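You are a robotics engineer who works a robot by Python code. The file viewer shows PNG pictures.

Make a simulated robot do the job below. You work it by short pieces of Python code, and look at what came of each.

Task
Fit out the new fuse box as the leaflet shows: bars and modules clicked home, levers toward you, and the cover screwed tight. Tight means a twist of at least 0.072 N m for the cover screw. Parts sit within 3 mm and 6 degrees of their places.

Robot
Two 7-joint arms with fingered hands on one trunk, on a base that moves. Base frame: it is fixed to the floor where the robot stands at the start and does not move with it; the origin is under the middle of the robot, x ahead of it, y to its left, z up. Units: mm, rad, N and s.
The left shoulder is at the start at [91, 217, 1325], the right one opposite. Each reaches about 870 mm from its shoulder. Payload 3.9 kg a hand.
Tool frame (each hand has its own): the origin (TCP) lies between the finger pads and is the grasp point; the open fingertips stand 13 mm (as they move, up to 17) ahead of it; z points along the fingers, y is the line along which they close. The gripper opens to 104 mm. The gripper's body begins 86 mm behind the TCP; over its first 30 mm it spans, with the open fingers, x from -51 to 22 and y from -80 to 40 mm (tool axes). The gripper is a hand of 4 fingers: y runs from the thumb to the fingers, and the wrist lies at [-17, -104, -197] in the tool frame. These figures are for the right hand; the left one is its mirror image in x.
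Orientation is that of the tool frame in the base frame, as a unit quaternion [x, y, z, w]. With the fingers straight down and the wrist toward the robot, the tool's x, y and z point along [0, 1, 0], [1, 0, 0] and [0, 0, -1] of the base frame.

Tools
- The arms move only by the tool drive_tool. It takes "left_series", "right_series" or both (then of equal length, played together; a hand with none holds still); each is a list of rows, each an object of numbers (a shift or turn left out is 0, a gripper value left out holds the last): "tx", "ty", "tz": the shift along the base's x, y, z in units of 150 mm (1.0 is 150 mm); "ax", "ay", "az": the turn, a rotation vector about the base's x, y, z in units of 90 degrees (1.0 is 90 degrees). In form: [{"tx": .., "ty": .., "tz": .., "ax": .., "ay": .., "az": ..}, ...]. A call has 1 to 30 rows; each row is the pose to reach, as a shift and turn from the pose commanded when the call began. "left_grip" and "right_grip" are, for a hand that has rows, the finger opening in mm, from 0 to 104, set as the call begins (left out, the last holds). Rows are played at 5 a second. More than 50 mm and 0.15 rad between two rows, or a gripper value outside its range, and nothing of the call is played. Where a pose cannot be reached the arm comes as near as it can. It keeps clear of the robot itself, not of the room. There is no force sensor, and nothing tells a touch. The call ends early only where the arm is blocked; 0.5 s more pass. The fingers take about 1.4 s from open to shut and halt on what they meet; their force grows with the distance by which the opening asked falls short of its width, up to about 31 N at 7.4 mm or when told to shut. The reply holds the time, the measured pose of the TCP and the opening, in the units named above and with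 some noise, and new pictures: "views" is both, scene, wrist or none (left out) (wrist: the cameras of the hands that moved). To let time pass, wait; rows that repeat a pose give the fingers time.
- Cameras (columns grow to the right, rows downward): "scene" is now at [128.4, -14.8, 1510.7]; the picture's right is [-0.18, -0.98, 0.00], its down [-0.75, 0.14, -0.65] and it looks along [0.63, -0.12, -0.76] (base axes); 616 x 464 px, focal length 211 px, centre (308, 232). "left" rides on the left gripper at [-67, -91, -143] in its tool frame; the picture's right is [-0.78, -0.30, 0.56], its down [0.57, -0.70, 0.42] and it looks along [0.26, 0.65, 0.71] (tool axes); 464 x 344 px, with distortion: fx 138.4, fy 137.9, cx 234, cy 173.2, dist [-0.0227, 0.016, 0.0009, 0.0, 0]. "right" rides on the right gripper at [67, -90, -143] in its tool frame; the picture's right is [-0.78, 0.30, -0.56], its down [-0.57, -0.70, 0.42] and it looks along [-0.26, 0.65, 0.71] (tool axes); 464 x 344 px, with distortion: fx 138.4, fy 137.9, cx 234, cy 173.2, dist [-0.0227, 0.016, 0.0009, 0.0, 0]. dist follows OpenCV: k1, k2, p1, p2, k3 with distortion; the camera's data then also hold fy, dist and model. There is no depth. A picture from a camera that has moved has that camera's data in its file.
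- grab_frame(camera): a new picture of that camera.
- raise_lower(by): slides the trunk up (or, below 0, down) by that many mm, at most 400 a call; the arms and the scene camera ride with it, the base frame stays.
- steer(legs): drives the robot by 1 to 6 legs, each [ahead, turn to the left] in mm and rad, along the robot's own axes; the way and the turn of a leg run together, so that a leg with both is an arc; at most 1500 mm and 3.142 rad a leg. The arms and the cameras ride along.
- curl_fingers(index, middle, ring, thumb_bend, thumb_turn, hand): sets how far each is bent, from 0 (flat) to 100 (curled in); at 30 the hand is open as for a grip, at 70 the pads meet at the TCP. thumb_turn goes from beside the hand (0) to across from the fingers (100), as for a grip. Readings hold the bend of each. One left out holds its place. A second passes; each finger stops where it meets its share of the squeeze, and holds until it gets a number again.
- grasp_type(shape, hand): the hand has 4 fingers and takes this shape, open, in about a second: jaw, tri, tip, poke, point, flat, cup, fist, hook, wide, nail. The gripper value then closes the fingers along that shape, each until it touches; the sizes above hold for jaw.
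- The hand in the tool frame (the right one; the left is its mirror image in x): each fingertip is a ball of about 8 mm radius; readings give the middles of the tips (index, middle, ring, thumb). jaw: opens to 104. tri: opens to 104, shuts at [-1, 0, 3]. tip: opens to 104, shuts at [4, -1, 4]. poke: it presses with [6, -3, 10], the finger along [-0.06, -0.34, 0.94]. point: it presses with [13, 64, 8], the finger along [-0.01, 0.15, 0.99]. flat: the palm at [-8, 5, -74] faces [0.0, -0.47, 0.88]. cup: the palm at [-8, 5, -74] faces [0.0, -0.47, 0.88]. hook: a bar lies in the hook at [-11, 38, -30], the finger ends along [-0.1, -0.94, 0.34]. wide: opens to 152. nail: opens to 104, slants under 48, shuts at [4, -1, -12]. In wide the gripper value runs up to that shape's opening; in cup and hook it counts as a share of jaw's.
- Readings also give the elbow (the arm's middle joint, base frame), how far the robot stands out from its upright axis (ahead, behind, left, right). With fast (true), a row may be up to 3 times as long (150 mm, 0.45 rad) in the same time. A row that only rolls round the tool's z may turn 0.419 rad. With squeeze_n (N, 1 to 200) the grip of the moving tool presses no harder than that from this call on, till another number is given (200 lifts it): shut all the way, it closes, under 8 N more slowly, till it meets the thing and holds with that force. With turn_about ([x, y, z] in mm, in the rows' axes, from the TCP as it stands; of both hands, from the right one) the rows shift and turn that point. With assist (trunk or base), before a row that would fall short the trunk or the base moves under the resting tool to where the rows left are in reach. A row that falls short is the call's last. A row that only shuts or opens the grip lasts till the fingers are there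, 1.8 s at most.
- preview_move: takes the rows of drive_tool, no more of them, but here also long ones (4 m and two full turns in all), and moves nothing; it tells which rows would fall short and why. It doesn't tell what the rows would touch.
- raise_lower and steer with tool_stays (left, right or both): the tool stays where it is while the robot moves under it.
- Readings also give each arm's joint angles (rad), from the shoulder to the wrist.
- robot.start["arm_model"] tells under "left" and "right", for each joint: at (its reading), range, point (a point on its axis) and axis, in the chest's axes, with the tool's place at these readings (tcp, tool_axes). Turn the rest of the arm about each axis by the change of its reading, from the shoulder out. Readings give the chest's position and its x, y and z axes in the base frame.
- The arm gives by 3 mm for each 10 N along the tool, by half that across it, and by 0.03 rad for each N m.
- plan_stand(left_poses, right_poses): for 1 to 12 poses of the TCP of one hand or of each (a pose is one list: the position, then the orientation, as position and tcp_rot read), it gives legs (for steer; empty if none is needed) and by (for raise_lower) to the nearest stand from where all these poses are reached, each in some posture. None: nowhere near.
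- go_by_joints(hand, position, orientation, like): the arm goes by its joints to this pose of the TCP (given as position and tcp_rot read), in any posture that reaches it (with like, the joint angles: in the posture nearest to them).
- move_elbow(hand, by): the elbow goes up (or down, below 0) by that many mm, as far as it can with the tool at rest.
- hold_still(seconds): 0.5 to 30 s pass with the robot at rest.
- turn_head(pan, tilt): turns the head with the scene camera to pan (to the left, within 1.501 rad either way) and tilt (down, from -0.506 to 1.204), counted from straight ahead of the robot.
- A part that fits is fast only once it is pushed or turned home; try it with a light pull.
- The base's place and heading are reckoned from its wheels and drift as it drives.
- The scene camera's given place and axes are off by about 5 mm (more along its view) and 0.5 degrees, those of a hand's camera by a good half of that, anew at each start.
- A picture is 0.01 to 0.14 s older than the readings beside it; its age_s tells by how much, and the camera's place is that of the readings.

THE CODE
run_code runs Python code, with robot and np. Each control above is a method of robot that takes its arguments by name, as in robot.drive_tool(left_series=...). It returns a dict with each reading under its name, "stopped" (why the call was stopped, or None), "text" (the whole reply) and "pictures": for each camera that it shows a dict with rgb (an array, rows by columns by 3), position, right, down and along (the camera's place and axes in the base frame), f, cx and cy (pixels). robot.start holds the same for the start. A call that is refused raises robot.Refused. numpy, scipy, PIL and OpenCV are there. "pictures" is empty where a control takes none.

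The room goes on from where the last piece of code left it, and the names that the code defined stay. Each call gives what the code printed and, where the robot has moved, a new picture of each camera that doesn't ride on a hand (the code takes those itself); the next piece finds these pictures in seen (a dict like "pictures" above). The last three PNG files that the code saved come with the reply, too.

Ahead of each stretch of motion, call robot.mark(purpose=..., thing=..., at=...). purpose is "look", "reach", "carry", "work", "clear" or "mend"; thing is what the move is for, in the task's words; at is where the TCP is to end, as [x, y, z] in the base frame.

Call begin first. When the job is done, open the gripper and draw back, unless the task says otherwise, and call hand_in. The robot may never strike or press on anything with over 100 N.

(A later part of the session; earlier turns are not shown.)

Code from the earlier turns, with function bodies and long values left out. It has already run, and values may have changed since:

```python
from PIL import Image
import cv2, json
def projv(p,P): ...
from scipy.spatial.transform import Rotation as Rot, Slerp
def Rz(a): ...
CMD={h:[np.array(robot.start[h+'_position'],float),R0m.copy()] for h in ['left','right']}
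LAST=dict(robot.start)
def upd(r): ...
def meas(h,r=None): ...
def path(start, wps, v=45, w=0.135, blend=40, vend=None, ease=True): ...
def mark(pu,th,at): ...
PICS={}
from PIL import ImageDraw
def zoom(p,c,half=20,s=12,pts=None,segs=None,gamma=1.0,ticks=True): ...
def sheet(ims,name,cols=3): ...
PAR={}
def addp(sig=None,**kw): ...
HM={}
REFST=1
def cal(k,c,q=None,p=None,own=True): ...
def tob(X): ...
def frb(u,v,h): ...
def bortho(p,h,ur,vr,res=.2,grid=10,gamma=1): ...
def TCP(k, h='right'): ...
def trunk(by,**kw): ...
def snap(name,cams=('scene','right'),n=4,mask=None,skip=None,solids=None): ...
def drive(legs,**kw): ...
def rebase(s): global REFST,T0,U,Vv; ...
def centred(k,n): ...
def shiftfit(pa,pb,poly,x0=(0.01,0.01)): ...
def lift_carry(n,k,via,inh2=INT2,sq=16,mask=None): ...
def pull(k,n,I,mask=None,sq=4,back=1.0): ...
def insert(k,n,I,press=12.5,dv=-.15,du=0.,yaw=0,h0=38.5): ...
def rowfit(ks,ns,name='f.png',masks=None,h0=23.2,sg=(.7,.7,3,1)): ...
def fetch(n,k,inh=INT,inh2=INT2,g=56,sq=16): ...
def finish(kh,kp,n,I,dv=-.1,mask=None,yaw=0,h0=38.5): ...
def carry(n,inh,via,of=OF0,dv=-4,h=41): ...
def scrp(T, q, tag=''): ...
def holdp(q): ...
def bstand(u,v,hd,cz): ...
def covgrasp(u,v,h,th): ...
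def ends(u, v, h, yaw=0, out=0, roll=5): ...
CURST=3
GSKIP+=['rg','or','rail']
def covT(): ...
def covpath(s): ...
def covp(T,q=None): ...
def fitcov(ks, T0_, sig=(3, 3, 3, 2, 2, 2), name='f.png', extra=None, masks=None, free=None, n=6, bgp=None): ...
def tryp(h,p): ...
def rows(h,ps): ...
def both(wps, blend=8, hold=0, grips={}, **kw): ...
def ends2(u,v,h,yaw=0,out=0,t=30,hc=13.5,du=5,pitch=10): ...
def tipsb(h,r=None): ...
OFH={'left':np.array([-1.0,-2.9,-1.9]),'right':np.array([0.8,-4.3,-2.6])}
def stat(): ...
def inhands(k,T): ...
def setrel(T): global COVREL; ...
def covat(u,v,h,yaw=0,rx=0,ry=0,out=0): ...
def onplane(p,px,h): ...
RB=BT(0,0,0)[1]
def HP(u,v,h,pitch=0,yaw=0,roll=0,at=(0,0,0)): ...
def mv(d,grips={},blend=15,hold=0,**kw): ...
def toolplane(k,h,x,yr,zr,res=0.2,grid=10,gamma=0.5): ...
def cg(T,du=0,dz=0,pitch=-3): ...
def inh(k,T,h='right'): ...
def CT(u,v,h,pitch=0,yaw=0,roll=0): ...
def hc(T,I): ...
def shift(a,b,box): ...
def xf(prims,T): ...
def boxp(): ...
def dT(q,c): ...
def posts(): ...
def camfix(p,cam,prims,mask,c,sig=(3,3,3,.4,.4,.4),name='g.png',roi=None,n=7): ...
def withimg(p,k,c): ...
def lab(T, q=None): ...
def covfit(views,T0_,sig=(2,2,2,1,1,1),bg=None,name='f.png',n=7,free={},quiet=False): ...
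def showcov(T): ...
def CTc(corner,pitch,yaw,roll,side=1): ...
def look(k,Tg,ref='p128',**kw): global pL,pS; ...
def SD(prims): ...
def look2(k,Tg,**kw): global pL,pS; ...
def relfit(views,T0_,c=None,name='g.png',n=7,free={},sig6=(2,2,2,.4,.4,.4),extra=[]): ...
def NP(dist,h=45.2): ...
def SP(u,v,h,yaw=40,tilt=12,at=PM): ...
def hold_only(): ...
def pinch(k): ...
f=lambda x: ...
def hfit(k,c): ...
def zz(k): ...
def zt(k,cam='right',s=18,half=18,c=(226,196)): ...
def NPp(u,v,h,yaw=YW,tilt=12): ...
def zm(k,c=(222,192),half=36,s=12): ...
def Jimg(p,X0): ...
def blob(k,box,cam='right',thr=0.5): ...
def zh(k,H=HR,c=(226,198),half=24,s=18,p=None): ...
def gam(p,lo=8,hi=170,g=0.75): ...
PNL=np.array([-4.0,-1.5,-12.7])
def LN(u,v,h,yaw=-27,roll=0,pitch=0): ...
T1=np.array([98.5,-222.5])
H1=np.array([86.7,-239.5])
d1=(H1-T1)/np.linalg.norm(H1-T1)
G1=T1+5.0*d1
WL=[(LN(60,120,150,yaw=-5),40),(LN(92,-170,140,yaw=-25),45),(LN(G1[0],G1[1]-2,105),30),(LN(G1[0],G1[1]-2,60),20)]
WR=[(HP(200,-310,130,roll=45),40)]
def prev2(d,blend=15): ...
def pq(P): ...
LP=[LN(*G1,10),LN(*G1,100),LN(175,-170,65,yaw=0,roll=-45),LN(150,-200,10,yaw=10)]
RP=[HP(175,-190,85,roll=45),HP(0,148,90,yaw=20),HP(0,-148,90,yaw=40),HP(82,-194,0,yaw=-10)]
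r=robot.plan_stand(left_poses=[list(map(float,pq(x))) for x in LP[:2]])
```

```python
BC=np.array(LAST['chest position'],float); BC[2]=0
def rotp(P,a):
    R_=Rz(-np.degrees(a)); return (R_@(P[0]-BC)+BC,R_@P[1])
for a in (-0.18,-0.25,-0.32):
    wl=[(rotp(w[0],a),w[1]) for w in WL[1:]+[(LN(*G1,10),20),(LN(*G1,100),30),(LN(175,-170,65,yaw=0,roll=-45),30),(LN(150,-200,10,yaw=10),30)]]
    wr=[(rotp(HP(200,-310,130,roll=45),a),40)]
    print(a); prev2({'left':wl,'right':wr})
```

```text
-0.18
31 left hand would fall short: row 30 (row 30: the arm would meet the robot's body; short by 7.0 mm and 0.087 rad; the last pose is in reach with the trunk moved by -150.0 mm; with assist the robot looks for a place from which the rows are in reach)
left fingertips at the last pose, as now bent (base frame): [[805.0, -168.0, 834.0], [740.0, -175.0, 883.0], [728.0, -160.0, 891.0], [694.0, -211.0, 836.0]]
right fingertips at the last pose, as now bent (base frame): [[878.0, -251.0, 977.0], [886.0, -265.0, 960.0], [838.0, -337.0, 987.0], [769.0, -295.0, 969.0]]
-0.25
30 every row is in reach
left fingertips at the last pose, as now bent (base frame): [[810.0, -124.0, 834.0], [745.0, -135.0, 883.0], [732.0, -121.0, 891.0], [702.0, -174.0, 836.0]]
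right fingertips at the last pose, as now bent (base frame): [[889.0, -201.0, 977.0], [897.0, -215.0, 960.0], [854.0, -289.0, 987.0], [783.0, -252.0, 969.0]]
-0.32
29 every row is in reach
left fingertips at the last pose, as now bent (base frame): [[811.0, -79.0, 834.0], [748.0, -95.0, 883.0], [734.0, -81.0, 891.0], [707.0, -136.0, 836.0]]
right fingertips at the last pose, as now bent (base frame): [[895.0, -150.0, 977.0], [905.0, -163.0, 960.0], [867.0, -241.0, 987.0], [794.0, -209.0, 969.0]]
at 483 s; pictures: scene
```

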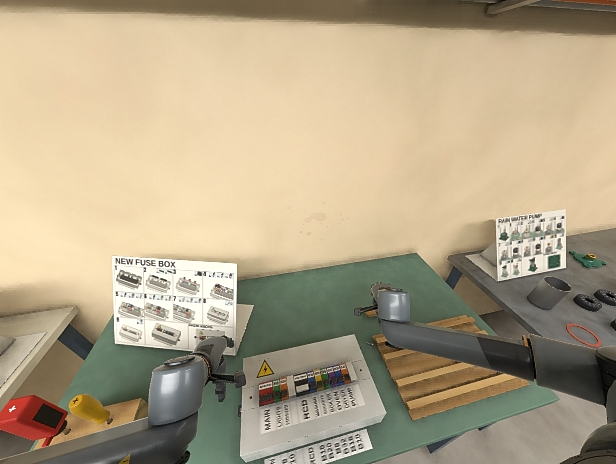

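```python
a=-0.27
for yaw in (0,30,60):
    wr=[(rotp(HP(150,-200,160,yaw=yaw),a),60),(rotp(HP(0,-148,130,yaw=yaw),a),60),(rotp(HP(0,-148,88,yaw=yaw),a),60),(rotp(HP(0,-148,130,yaw=yaw),a),60),(rotp(HP(0,148,130,yaw=yaw),a),60),(rotp(HP(0,148,88,yaw=yaw),a),60)]
    wl=[(rotp(HP(50,330,200),a),60)]
    print(yaw); prev2({'left':wl,'right':wr})
```

```text
0
16 left hand would fall short: row 4, 5, 6, 7, 8, 9, 10, 11, 12, 13, 14, 15, 16 (row 4: the arm would meet the robot's body; short by 10.0 mm and 0.017 rad; another posture of the arm reaches the last pose; with assist the robot looks for a place from which the rows are in reach)
right hand would fall short: row 15 (row 15: the arm would meet the other arm; short by 15.0 mm and 0.0 rad; the last pose is in reach with the trunk moved by 50.0 mm; with assist the robot looks for a place from which the rows are in reach)
left fingertips at the last pose, as now bent (base frame): [[523.0, 330.0, 1037
30
19 left hand would fall short: row 4, 5, 6, 7, 8, 9, 10, 11, 12, 13, 14, 15, 16, 17, 18, 19 (row 4: the arm would meet the robot's body; short by 9.0 mm and 0.017 rad; another posture of the arm reaches the last pose; with assist the robot looks for a place from which the rows are in reach)
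left fingertips at the last pose, as now bent (base frame): [[523.0, 330.0, 1037.0], [458.0, 328.0, 1086.0], [447.0, 344.0, 1094.0], [409.0, 297.0, 1039.0]]
right fingertips at the last pose, as now bent (base frame): [[511.0, 185.0, 925.0], [531.0, 173.0, 924.0], [505.0, 109.0, 982.0], [449.0, 85.0, 927.0]]
60
23 left hand would fall short: row 4, 5, 6, 7, 8, 9, 10, 11, 12, 13, 14, 15, 16, 17, 18, 19, 20, 21, 22, 23 (row 4: the arm would meet the robot's body; short by 9.0 mm and 0.017 rad; another posture of the arm reaches the last pose; with assist the robot looks for a place from which the rows are in reach)
left fingertips at the last pose, as now bent (base frame): [[523.0, 330.0, 1037.0], [458.0, 328.0, 1086.0], [447.0, 344.0, 1094.0], [409.0, 297.0, 1039.0]]
right fingertips at the last pose, as now bent (base frame): [[482.0, 191.0, 925.0], [505.0, 190.0, 924.0], [514.0, 121.0, 982.0], [478.0,
at 483 s; pictures: scene
```

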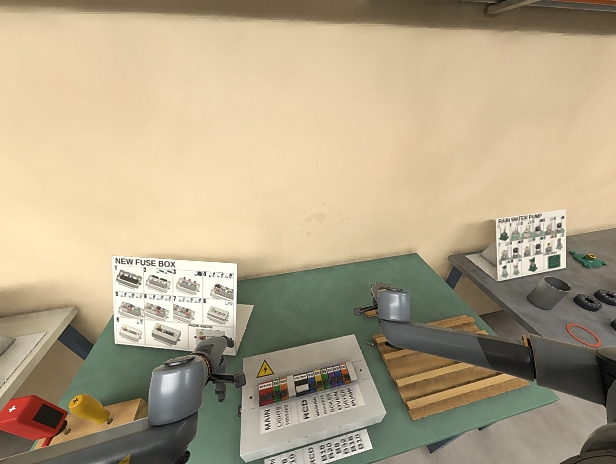

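```python
drive([[0,-0.27]],tool_stays='right')
CURST=4
addp(8,st4_x=0,st4_y=0); addp(1,st4_a=0)
snap('p168',cams=('scene','right','left'),n=4,skip=GSKIP+['cov','win'])
sheet([Image.fromarray(PICS['p168'][c]['rgb'].astype(np.uint8)).resize((928,688)) for c in ('left','right')],'a.png')
print(tob(meas('left')[0]),tob(meas('right')[0]))
```

```text
left t 485.6 pos [615.9 -14.  968.9] err [-0.   -1.7  -0.79] roterr [ 0.09  0.07 -0.09] grip 98.7 q [0.703, 1.166, -1.438, 2.354, 0.159, -1.239, 1.621] elb [441.9, 350.0, 1246.0]
right t 485.6 pos [ 743.4 -372.9  924.1] err [-1.04 -2.42 -1.98] roterr [-0.27  0.11  0.25] grip 103.2 q [0.552, 0.876, -1.058, 1.728, 0.136, -1.129, 1.234] elb [342.3, -520.3, 1174.6]
[168.4, -81.3, 1333.5] -6.863481221708803 [165.8, -80.1, -0.119]
[ 78.15  85.8  129.21] [ 164.71 -285.11   84.41]
at 486 s; pictures: scene, a.png
```

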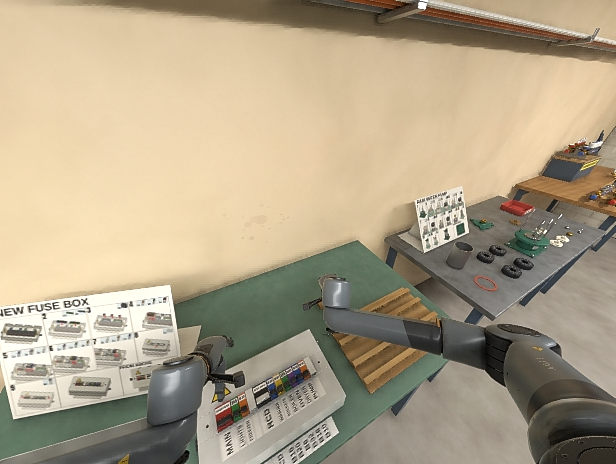

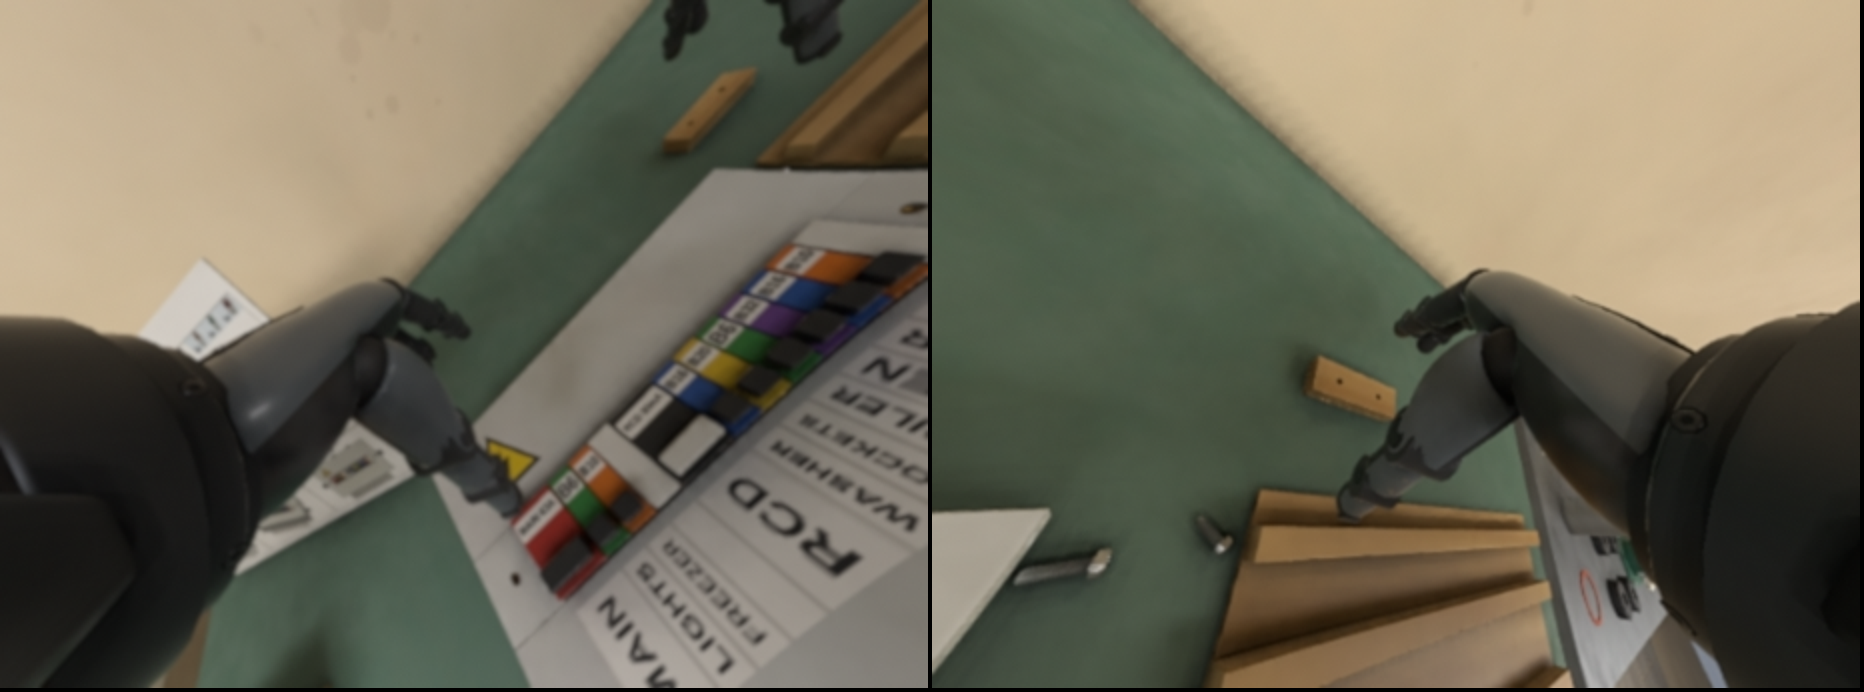

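```python
p7=cal('p167','right'); p8=cal('p168','right')
def ortho_shift(pa,pb,h,ur,vr):
    A=np.array(bortho(pa,h,ur,vr,res=0.2,grid=0)).astype(np.float32).mean(2); B=np.array(bortho(pb,h,ur,vr,res=0.2,grid=0)).astype(np.float32).mean(2)
    w=np.eye(2,3,dtype=np.float32)
    cc,w=cv2.findTransformECC(A,B,w,cv2.MOTION_TRANSLATION,(3,200,1e-6),None,5)
    return np.array([-w[1,2]*0.2,-w[0,2]*0.2]).round(2),round(cc,3)
print('screw2',ortho_shift(p7,p8,3,(70,95),(-205,-175)))
print('screw1',ortho_shift(p7,p8,3,(75,108),(-248,-212)))
print('holder',ortho_shift(p7,p8,15.6,(180,225),(-305,-255)))
print(HM.keys() if isinstance(HM,dict) else type(HM))
pl=cal('p168','left')
g=pl['rgb'].astype(float)
mk=np.zeros(g.shape[:2],np.uint8); cv2.fillPoly(mk,[np.array([(0,150),(70,160),(150,150),(200,135),(240,160),(238,180),(215,190),(265,245),(262,262),(205,242),(170,210),(130,260),(100,344),(0,344)])],1)
Tq,q=relfit([(pl,'left',mk,None)],CT(0.3,-0.1,45.2,0),free={'du':0.01,'dv':0.01,'da':0.01},sig6=(4,4,2,.4,.4,.8))
print({k:round(v,2) for k,v in q.items() if k.endswith('0')})
```

```text
screw2 (array([1.17, 1.44], dtype=float32), 0.971)
screw1 (array([1.25, 1.76], dtype=float32), 0.984)
holder (array([1.06, 1.8 ], dtype=float32), 0.989)
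dict_keys(['right', 'left'])
du=-0.01(0.01), dv=-0.00(0.01), da=0.00(0.01), u0=-0.88(0.04), v0=2.72(0.05), h0=-1.21(0.08), rx0=-0.23(0.04), ry0=0.16(0.09), rz0=-0.03(0.03) rms [1.8] last 0.0
holes [[0.29, 148.5, 71.5], [0.29, -148.7, 71.5]]
{'u0': -0.88, 'v0': 2.72, 'h0': -1.21, 'rx0': -0.23, 'ry0': 0.16, 'rz0': -0.03}
at 486 s; pictures: g.png
```

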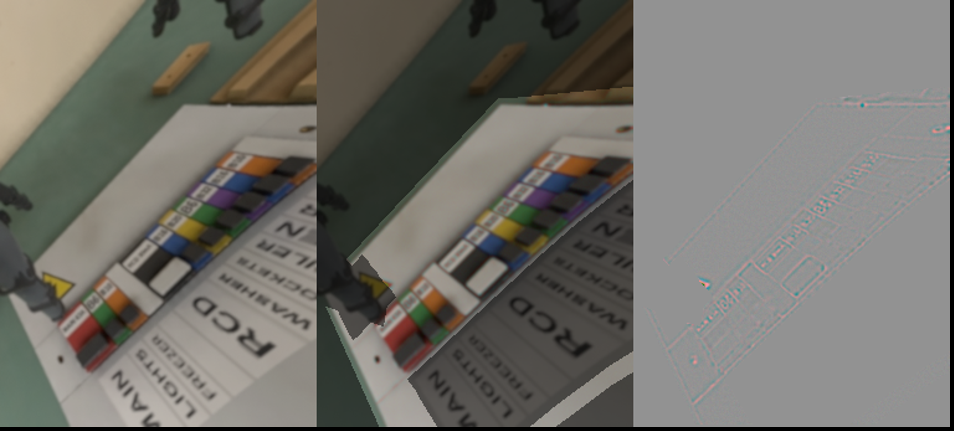

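```python
t=-(RB@np.array([0.7,1.9,0])); PAR['st4_x'],PAR['st4_y']=t[:2]
b0=frb(0,0,0); rebase(4); print((RB.T@(frb(0,0,0)-b0)).round(2))
print('screw1',ortho_shift(cal('p167','right'),cal('p168','right'),3,(75,108),(-248,-212)))
WL=[(LN(88,-60,150,yaw=-20),40),(LN(94,-190,140,yaw=-27),42),(LN(G1[0],G1[1]-2,110),30),(LN(G1[0],G1[1]-2,62),20)]
WR=[(HP(205,-315,130,roll=45),40)]
prev2({'left':WL+[(LN(*G1,10),20)],'right':WR})
```

```text
[0.7 1.9 0. ]
screw1 (array([ 0.55, -0.14], dtype=float32), 0.988)
15 every row is in reach
left fingertips at the last pose, as now bent (base frame): [[721.0, -348.0, 836.0], [672.0, -305.0, 885.0], [675.0, -286.0, 893.0], [615.0, -295.0, 838.0]]
right fingertips at the last pose, as now bent (base frame): [[843.0, -377.0, 977.0], [848.0, -392.0, 960.0], [787.0, -454.0, 987.0], [728.0, -401.0, 969.0]]
at 486 s; pictures: scene
```

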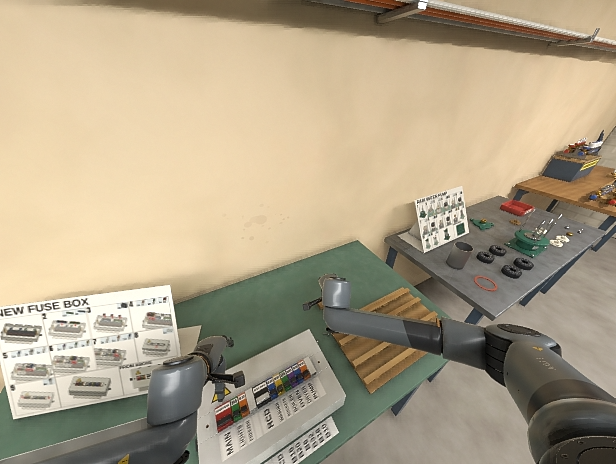

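```python
mark('mend','first dropped cover screw',LN(G1[0],G1[1]-2,62)[0])
mv({'left':WL,'right':WR},grips={'left':15,'right':22},blend=20)
snap('p169',cams=('scene','right','left'),n=4,skip=GSKIP+['cov','win'])
sheet([Image.fromarray(gam(PICS['p169'][c])['rgb']).resize((928,688),Image.BICUBIC) for c in ('left','right')],'a.png')
print(LAST['left_fingertips'],LAST['right_fingertips'])
```

```text
left t 489.2 pos [ 671.8 -318.1  890.4] err [-0.95 -1.71 -0.49] roterr [-0.03 -0.16  0.06] grip 15.3 q [1.005, 0.115, -1.548, 1.281, 0.342, -1.098, 1.508] elb [509.3, 65.4, 1177.3]
right t 489.2 pos [ 789.1 -394.6  971.1] err [ 1.23 -2.67 -0.99] roterr [-0.19 -0.    0.34] grip 23.7 q [0.656, 0.911, -0.688, 1.182, 2.002, -0.824, -0.148] elb [368.6, -528.9, 1209.8]
left dev [0.2 1.2 1.4] tips [[108.1, -240.2, 63.0], [101.2, -212.8, 96.4], [105.8, -194.7, 104.1], [83.5, -217.9, 64.0]]
right dev [2.  1.3 1.4] tips [[225.8, -304.4, 134.3], [225.7, -319.2, 120.9], [200.2, -373.2, 148.7], [187.1, -311.8, 129.6]]
[[-9.8, 15.3, -12.2], [11.5, -3.2, -45.7], [29.7, -7.3, -53.4], [-1.1, -16.8, -13.3]] [[8.5, 18.9, 4.4], [-11.4, 18.7, 3.5], [-30.0, -7.1, -54.2], [0.1, -19.9, 2.7]]
at 489 s; pictures: scene, a.png
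```

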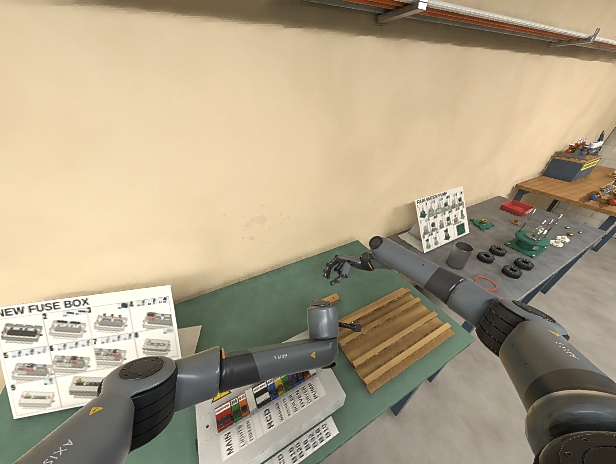

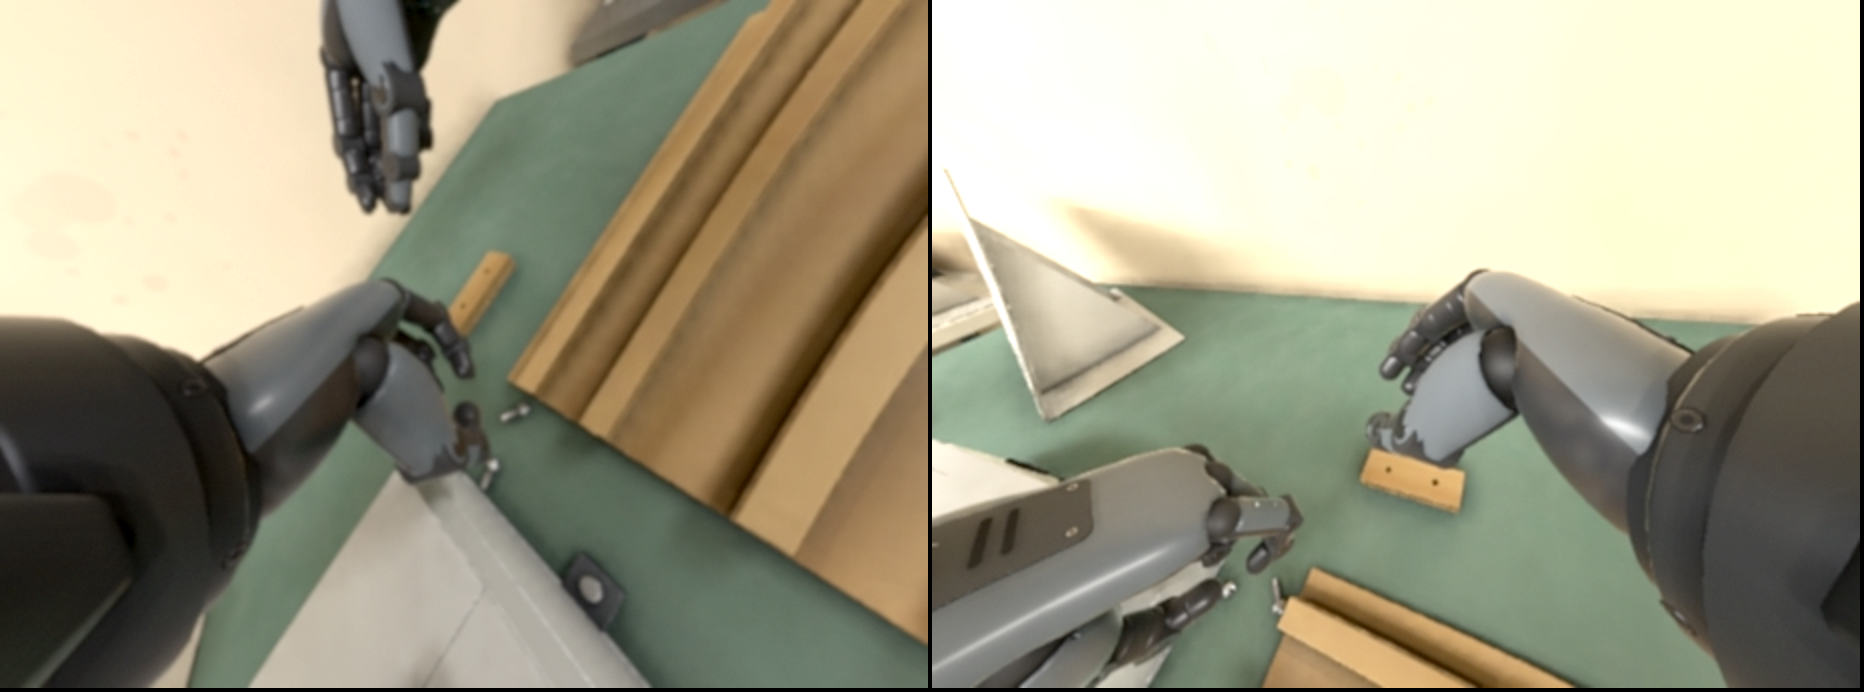

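```python
pl=cal('p169','left'); pr_=cal('p169','right')
a=bortho(gam(pl),3.2,(60,130),(-265,-165),res=0.11); b=bortho(gam(pr_),3.2,(60,130),(-265,-165),res=0.11)
sheet([a,b],'a.png')
print('screw1 left',ortho_shift(cal('p167','right'),pl,3,(78,108),(-248,-215)))
print('screw1 right',ortho_shift(cal('p167','right'),pr_,3,(78,108),(-248,-215)))
print(tob(pl['position']).round(1),tob(pr_['position']).round(1))
```

```text
screw1 left (array([1.41, 2.98], dtype=float32), 0.546)
screw1 right (array([1.79, 4.  ], dtype=float32), 0.471)
[ -14.5 -239.7  195. ] [ 117.5 -367.9  273.1]
at 489 s; pictures: a.png
```

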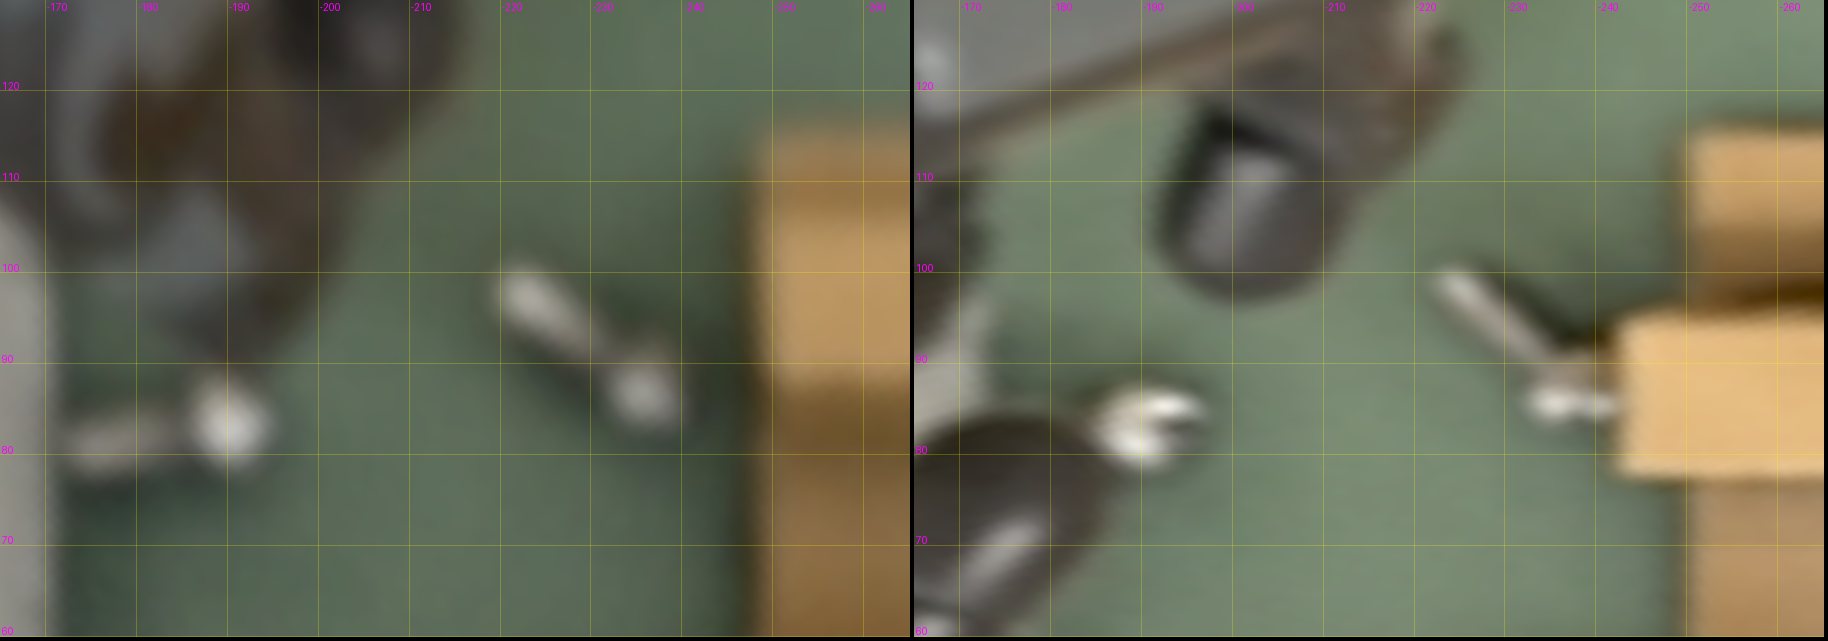

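```python
mv({'left':[(LN(96,-225.5,30),18),(LN(96,-225.5,15),9)]},blend=15)
snap('p170',cams=('scene','right','left'),n=6,skip=GSKIP+['cov','win'])
def tipsW(k,h):
    T=TCP(k,h); return [T[0]+T[1]@np.array(t) for t in PICS[k]['read'][h+'_fingertips']]
def zf(k,cam,c=None,half=22,s=20,hands=('left','right'),pts=[],p=None,lo=8,hi=130,segs=[]):
    p=p or cal(k,cam)
    if c is None: X=tipsW(k,cam); c=tuple(np.round(projv(p,(X[0]+X[3])/2)[0]).astype(int))
    elif len(c)==3: c=tuple(np.round(projv(p,np.array(c))[0]).astype(int))
    im=zoom(gam(p,lo,hi,0.7),c,half=half,s=s,ticks=True); dr=ImageDraw.Draw(im)
    px=lambda X:(projv(p,X)[0]-(np.array(c)-half))*s
    for h in hands:
        for i,X in enumerate(tipsW(k,h)):
            if i==2 or (i==1 and PICS[k]['read'][h+'_shape'] in('nail','tip')): continue
            d=X-p['position']; d/=np.linalg.norm(d); e1=np.cross(d,[0,0,1.]); e1/=np.linalg.norm(e1); e2=np.cross(d,e1)
            r=8.3 if i==3 else 7.2
            dr.line([tuple(px(X+r*(np.cos(t)*e1+np.sin(t)*e2))) for t in np.linspace(0,2*np.pi,40)],fill=(255,0,255) if h=='left' else (0,255,255))
    for X in pts:
        x,y=px(X); dr.ellipse([x-3,y-3,x+3,y+3],outline=(255,0,0))
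    for S in segs: dr.line([tuple(px(X)) for X in S],fill=(255,60,0))
    dr.text((30,20),k+' '+cam,fill=(255,255,0)); return im
sheet([zf('p170','left',half=24,s=18),zf('p170','right',c=tuple(frb(96,-226,10)),half=36,s=12)],'a.png')
pl=cal('p170','left')
bortho(gam(pl),3.2,(60,130),(-265,-165),res=0.11).save('b.png')
```

```text
left t 490.7 pos [ 672.6 -315.7  844.2] err [-0.15 -2.44  0.31] roterr [-0.03 -0.16  0.06] grip 15.3 q [0.946, 0.052, -1.593, 1.124, 0.288, -0.991, 1.531] elb [492.0, 53.4, 1156.7]
left dev [0.9 0.4 2.2] tips [[109.2, -237.9, 16.8], [102.3, -210.5, 50.2], [106.9, -192.4, 57.9], [84.5, -215.6, 17.8]]
at 491 s; pictures: scene, a.png, b.png
```

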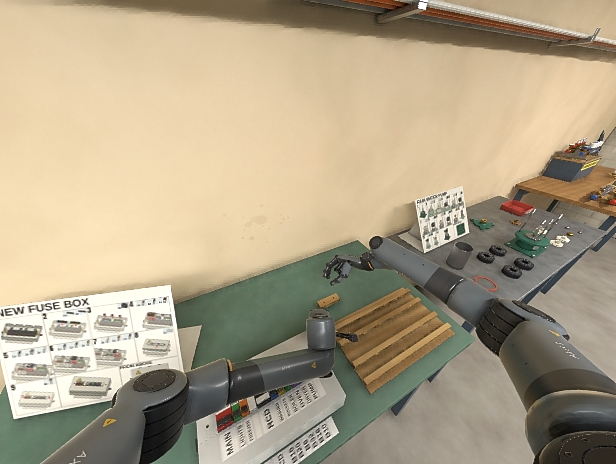

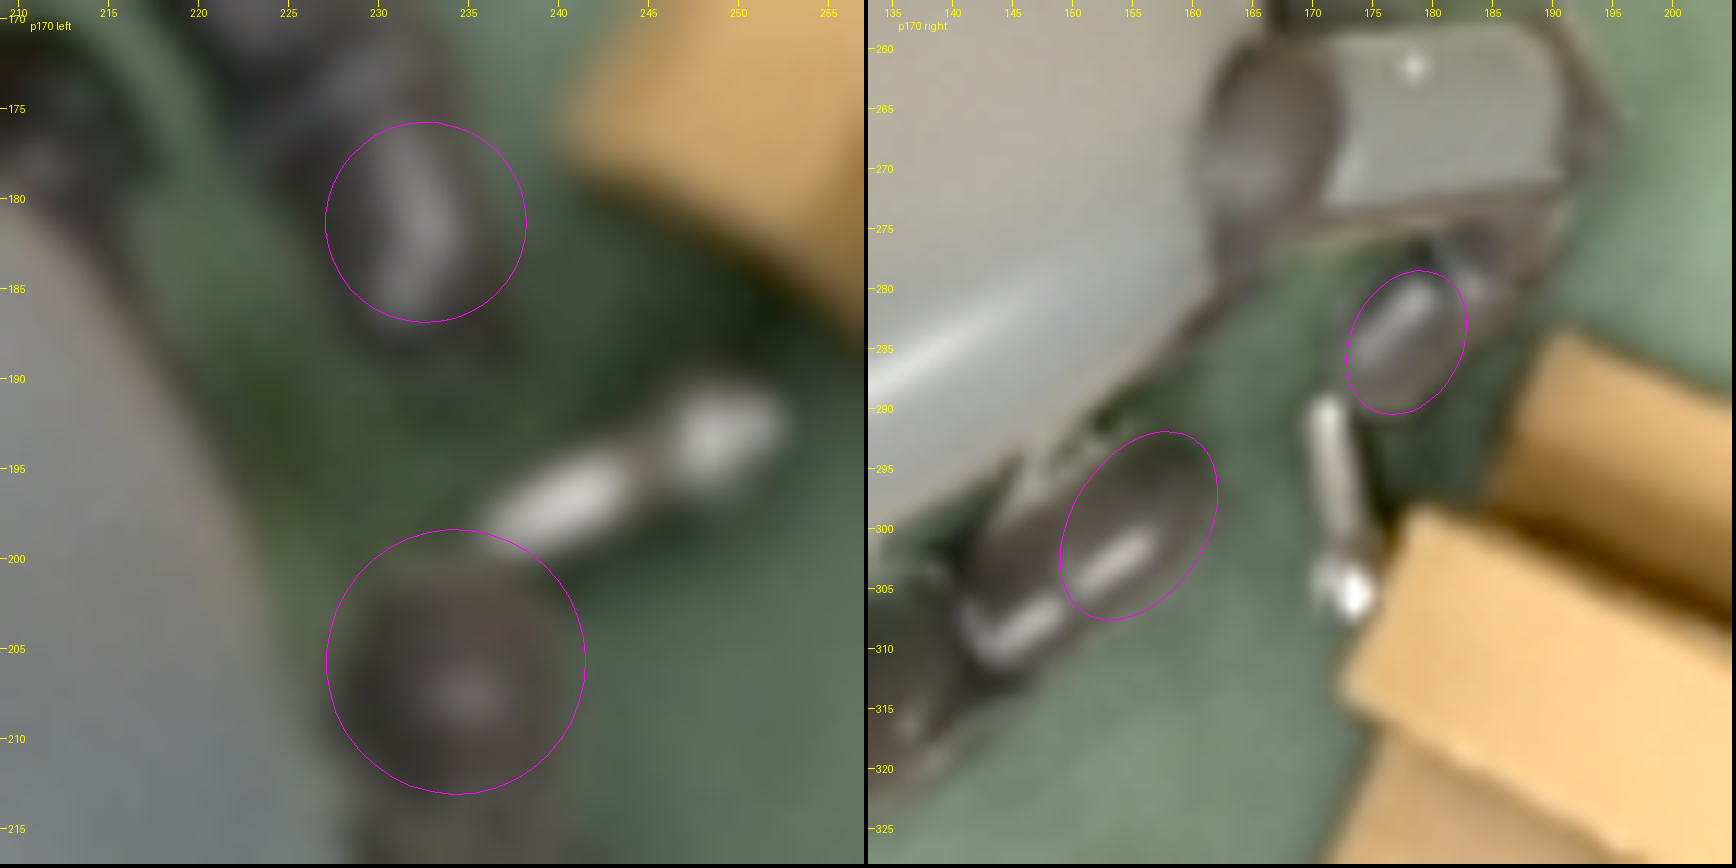

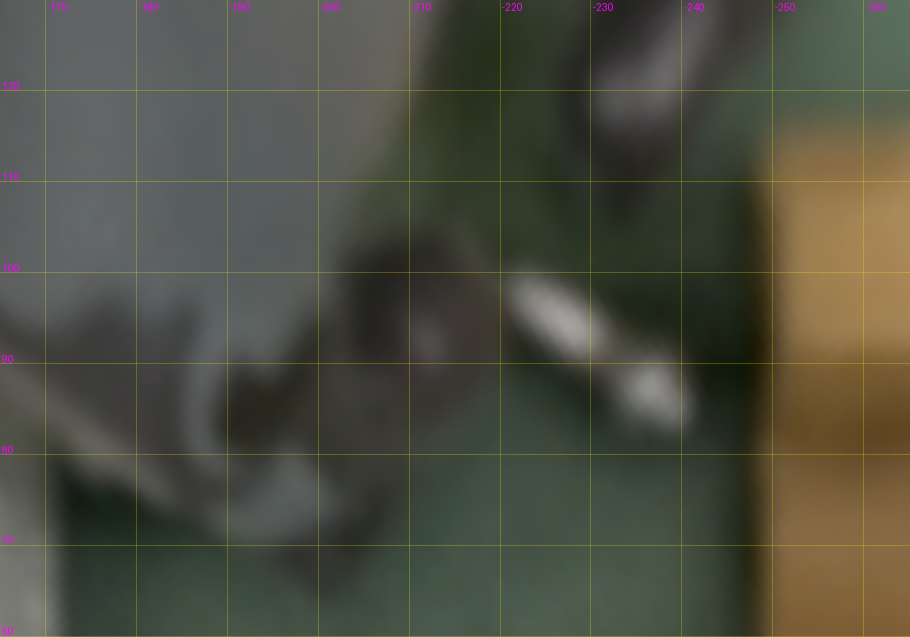

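```python
mv({'left':[(LN(95.6,-226.1,6.8),4)]},blend=10)
snap('p171',cams=('scene','right','left'),n=6,skip=GSKIP+['cov','win'])
print(LAST['left_fingertips'])
sheet([zf('p171','left',half=24,s=18),zf('p171','right',c=tuple(frb(96,-226,10)),half=24,s=18)],'a.png')
```

```text
left t 491.5 pos [ 671.6 -316.   835.7] err [-0.82 -2.1   0.01] roterr [0.   0.   0.21] grip 15.3 q [0.935, 0.035, -1.6, 1.087, 0.279, -0.972, 1.534] elb [490.3, 51.9, 1153.5]
left dev [0.3 0.8 1.9] tips [[108.3, -238.1, 8.2], [101.3, -210.7, 41.7], [105.9, -192.6, 49.4], [83.5, -215.8, 9.3]]
[[-9.8, 15.3, -12.2], [11.5, -3.2, -45.7], [29.7, -7.3, -53.4], [-1.1, -16.8, -13.3]]
at 491 s; pictures: scene, a.png
```

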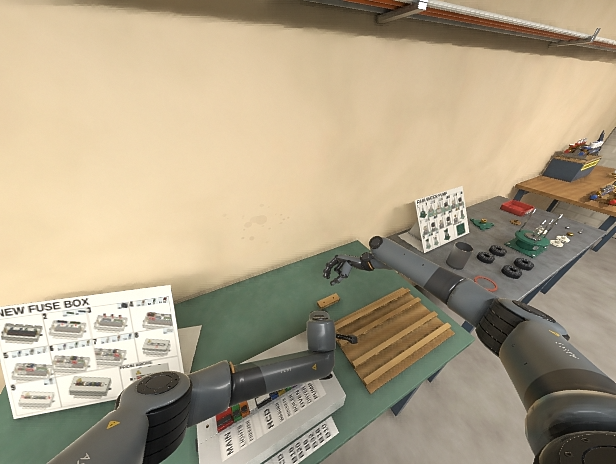

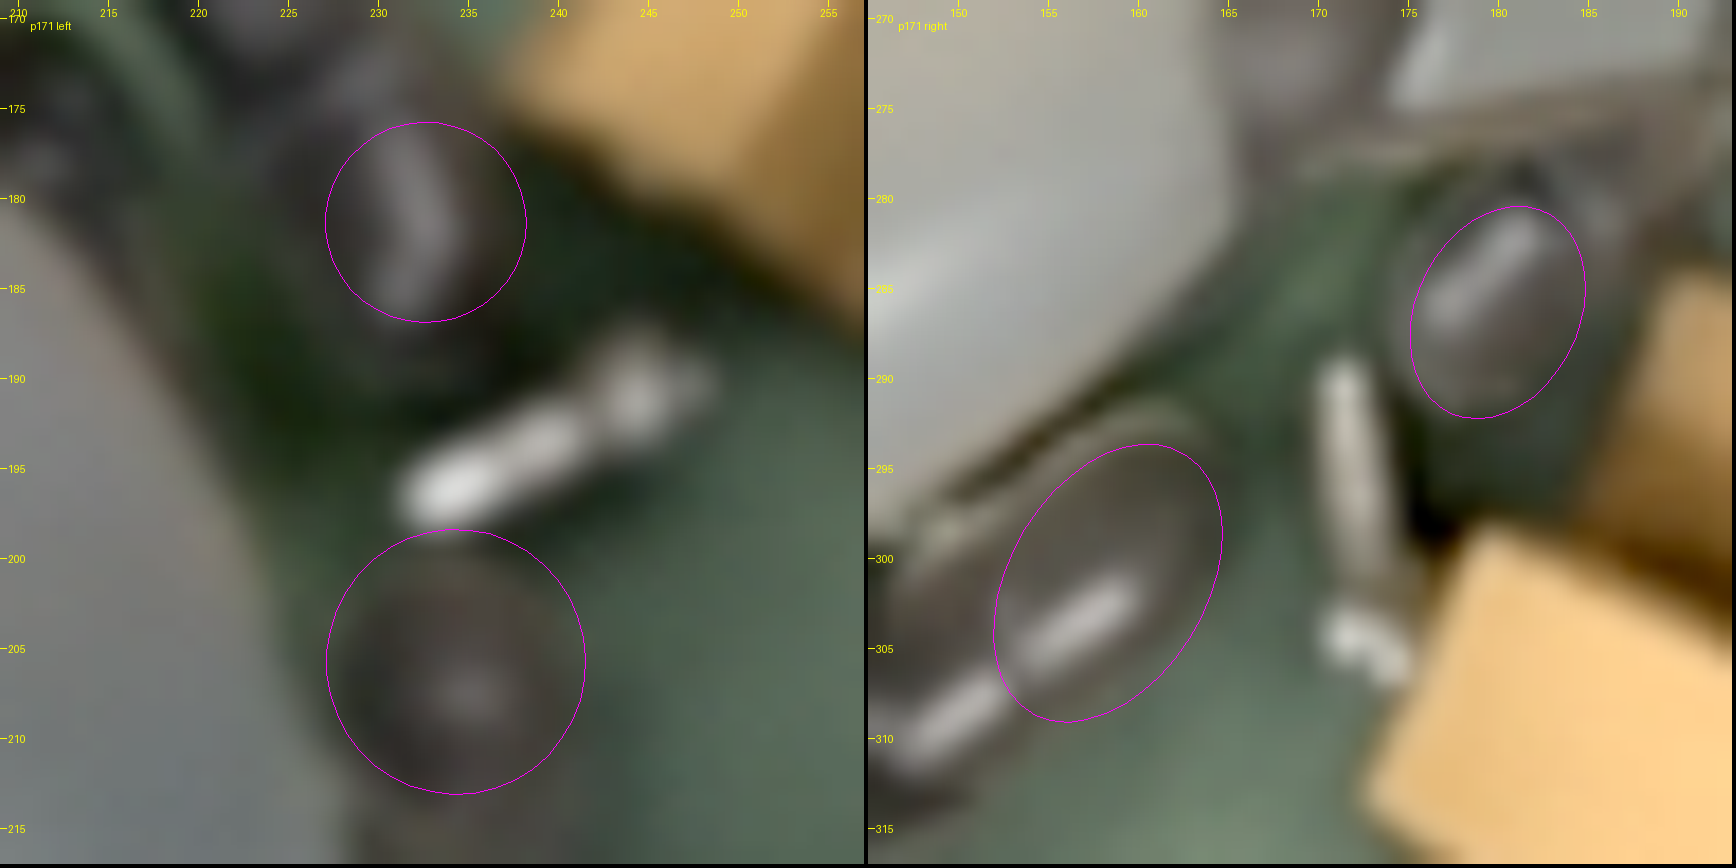

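```python
pl=cal('p171','left'); pr_=cal('p171','right')
def ray(p,px):
    X0=frb(*onplane(p,px,0)[:2],0) if False else None
    K=np.array([[p['f'],0,p['cx']],[0,p.get('fy',p['f']),p['cy']],[0,0,1.]])
    n=cv2.undistortPoints(np.array([[px]],float),K,np.array(p['dist'],float))[0,0]
    d=p['right']*n[0]+p['down']*n[1]+p['along']; return d/np.linalg.norm(d)
def tri2(obs):
    A=np.zeros((3,3)); b=np.zeros(3)
    for p,px in obs: d=ray(p,px); M=np.eye(3)-np.outer(d,d); A+=M; b+=M@p['position']
    X=np.linalg.solve(A,b); return X,[(projv(p,X)[0]-px).round(1).tolist() for p,px in obs]
for nm,a,b in [('thumb',(234.5,207.5),(158,299.3)),('index',(232.3,183.7),(179,285.5)),('tip',(231.8,197),(171.4,289.3)),('head',(245.2,190.8),(173,305))]:
    X,e=tri2([(pl,a),(pr_,b)]); print(nm,tob(X).round(1),e)
print([tob(x).round(1) for x in tipsW('p171','left')])
```

```text
thumb [  83.8 -213.3    6.7] [[-0.7, 0.3], [0.3, 0.5]]
index [ 107.8 -235.2    6.2] [[-0.2, 0.1], [0.1, 0.1]]
tip [ 100.1 -221.6    0.4] [[0.6, -0.2], [-0.3, -0.4]]
head [  85.8 -237.6    3.5] [[0.4, -0.2], [-0.2, -0.3]]
[array([ 107.7, -238.2,    8.1]), array([ 100.8, -210.9,   41.6]), array([ 105.3, -192.8,   49.3]), array([  83. , -216. ,    9.2])]
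at 491 s; pictures: none, as the robot has not moved
```

```python
mv({'left':[(LN(94.2,-227.4,7.2),2),(LN(94.2,-227.4,4.8),2.5)]},blend=0)
print(LAST['left_fingertips'])
snap('p172',cams=('scene','right','left'),n=6,skip=GSKIP+['cov','win'])
sheet([zf('p172','left',half=24,s=18),zf('p172','right',c=tuple(frb(96,-226,10)),half=24,s=18)],'a.png')
```

```text
left t 492.0 pos [ 671.3 -317.2  835.9] err [ 0.13 -1.85  2.21] roterr [-0.09 -0.07  0.21] grip 16.1 q [0.934, 0.03, -1.602, 1.08, 0.276, -0.97, 1.538] elb [489.6, 49.6, 1156.1]
left dev [1.2 0.9 4.1] tips [[107.8, -239.2, 8.5], [100.9, -211.8, 41.9], [105.4, -193.7, 49.6], [84.3, -216.1, 9.0]]
[[-9.8, 15.3, -12.2], [11.5, -3.2, -45.7], [29.7, -7.3, -53.4], [0.2, -16.1, -12.8]]
at 492 s; pictures: scene, a.png
```

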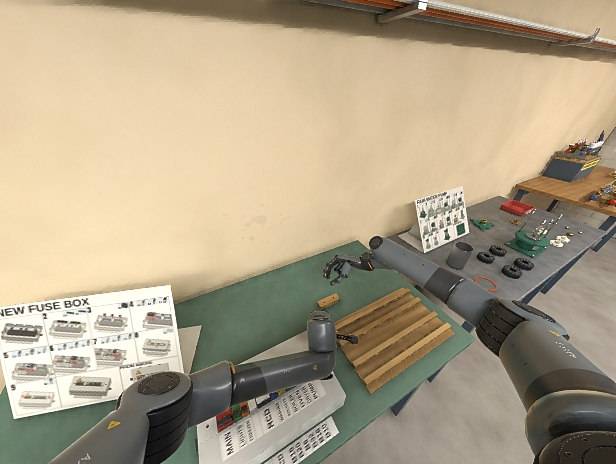

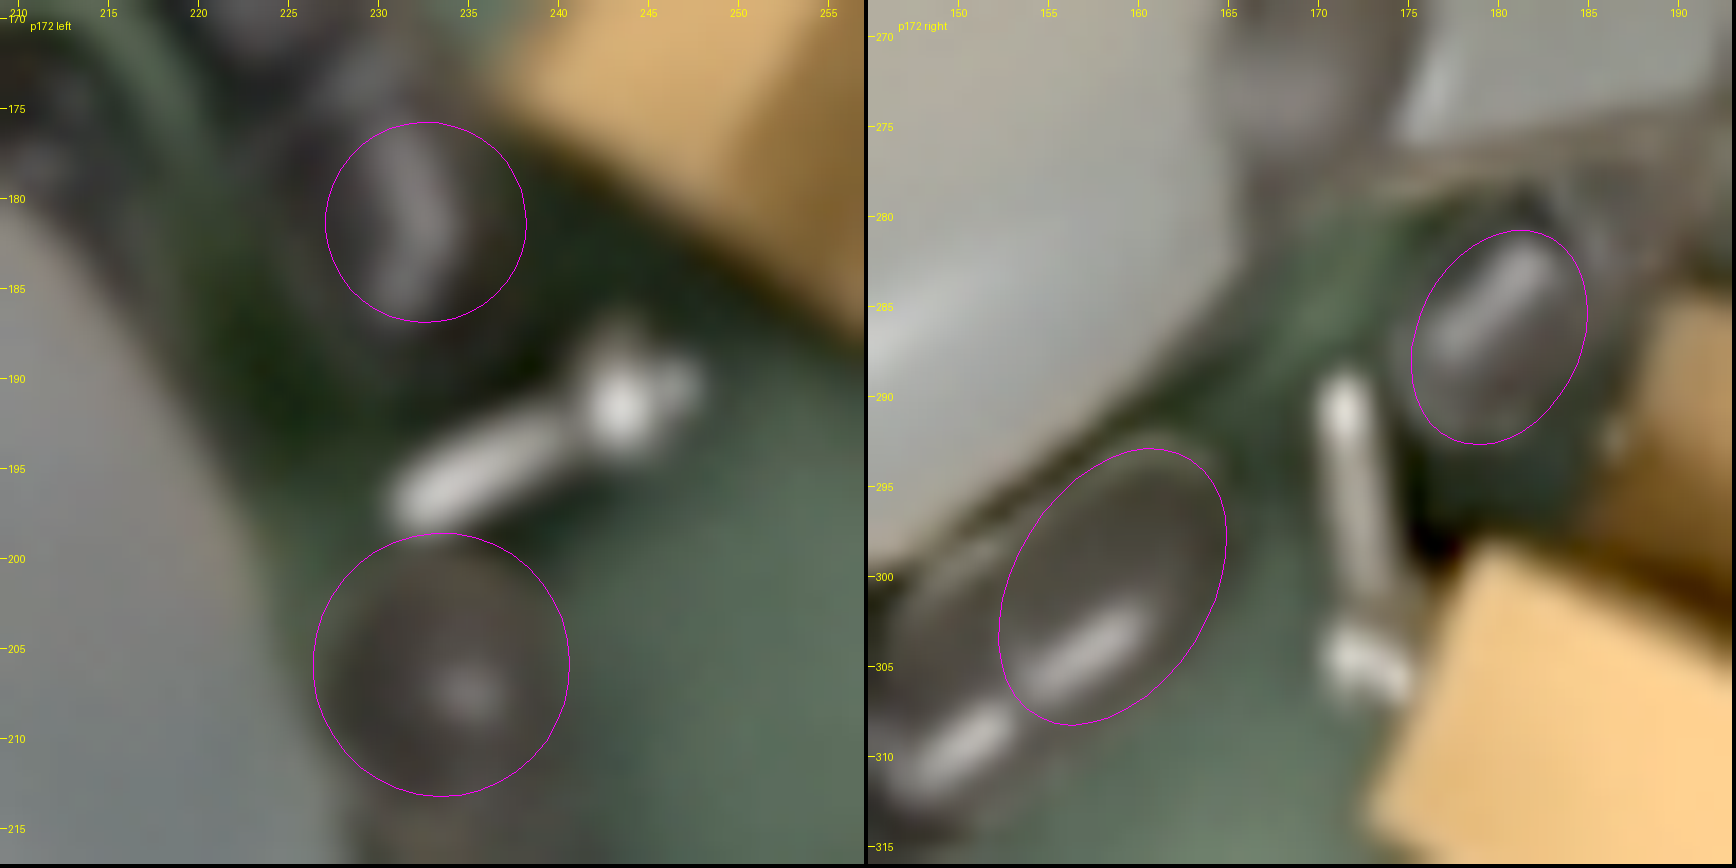

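```python
mv({'left':[(LN(94.2,-227.4,5.8),2.5)]},grips={'left':0},hold=6,squeeze_n=5,blend=0)
print(LAST['left_fingertips'])
snap('p173',cams=('scene','right','left'),n=6,skip=GSKIP+['cov','win'])
sheet([zf('p173','left',half=24,s=18),zf('p173','right',c=tuple(frb(96,-226,10)),half=24,s=18)],'a.png')
```

```text
left t 493.9 pos [ 671.3 -317.5  835.7] err [ 0.13 -2.15  1.01] roterr [-0.09 -0.07  0.21] grip 0.1 q [0.934, 0.03, -1.602, 1.079, 0.278, -0.969, 1.536] elb [489.6, 49.6, 1156.1]
left dev [1.2 0.6 2.9] tips [[100.0, -233.4, 8.2], [100.3, -212.6, 48.0], [105.4, -193.0, 55.7], [90.7, -221.6, 10.0]]
[[-7.8, 5.6, -12.2], [10.8, -3.4, -52.0], [30.6, -7.7, -59.7], [-1.5, -8.0, -14.0]]
at 494 s; pictures: scene, a.png
```

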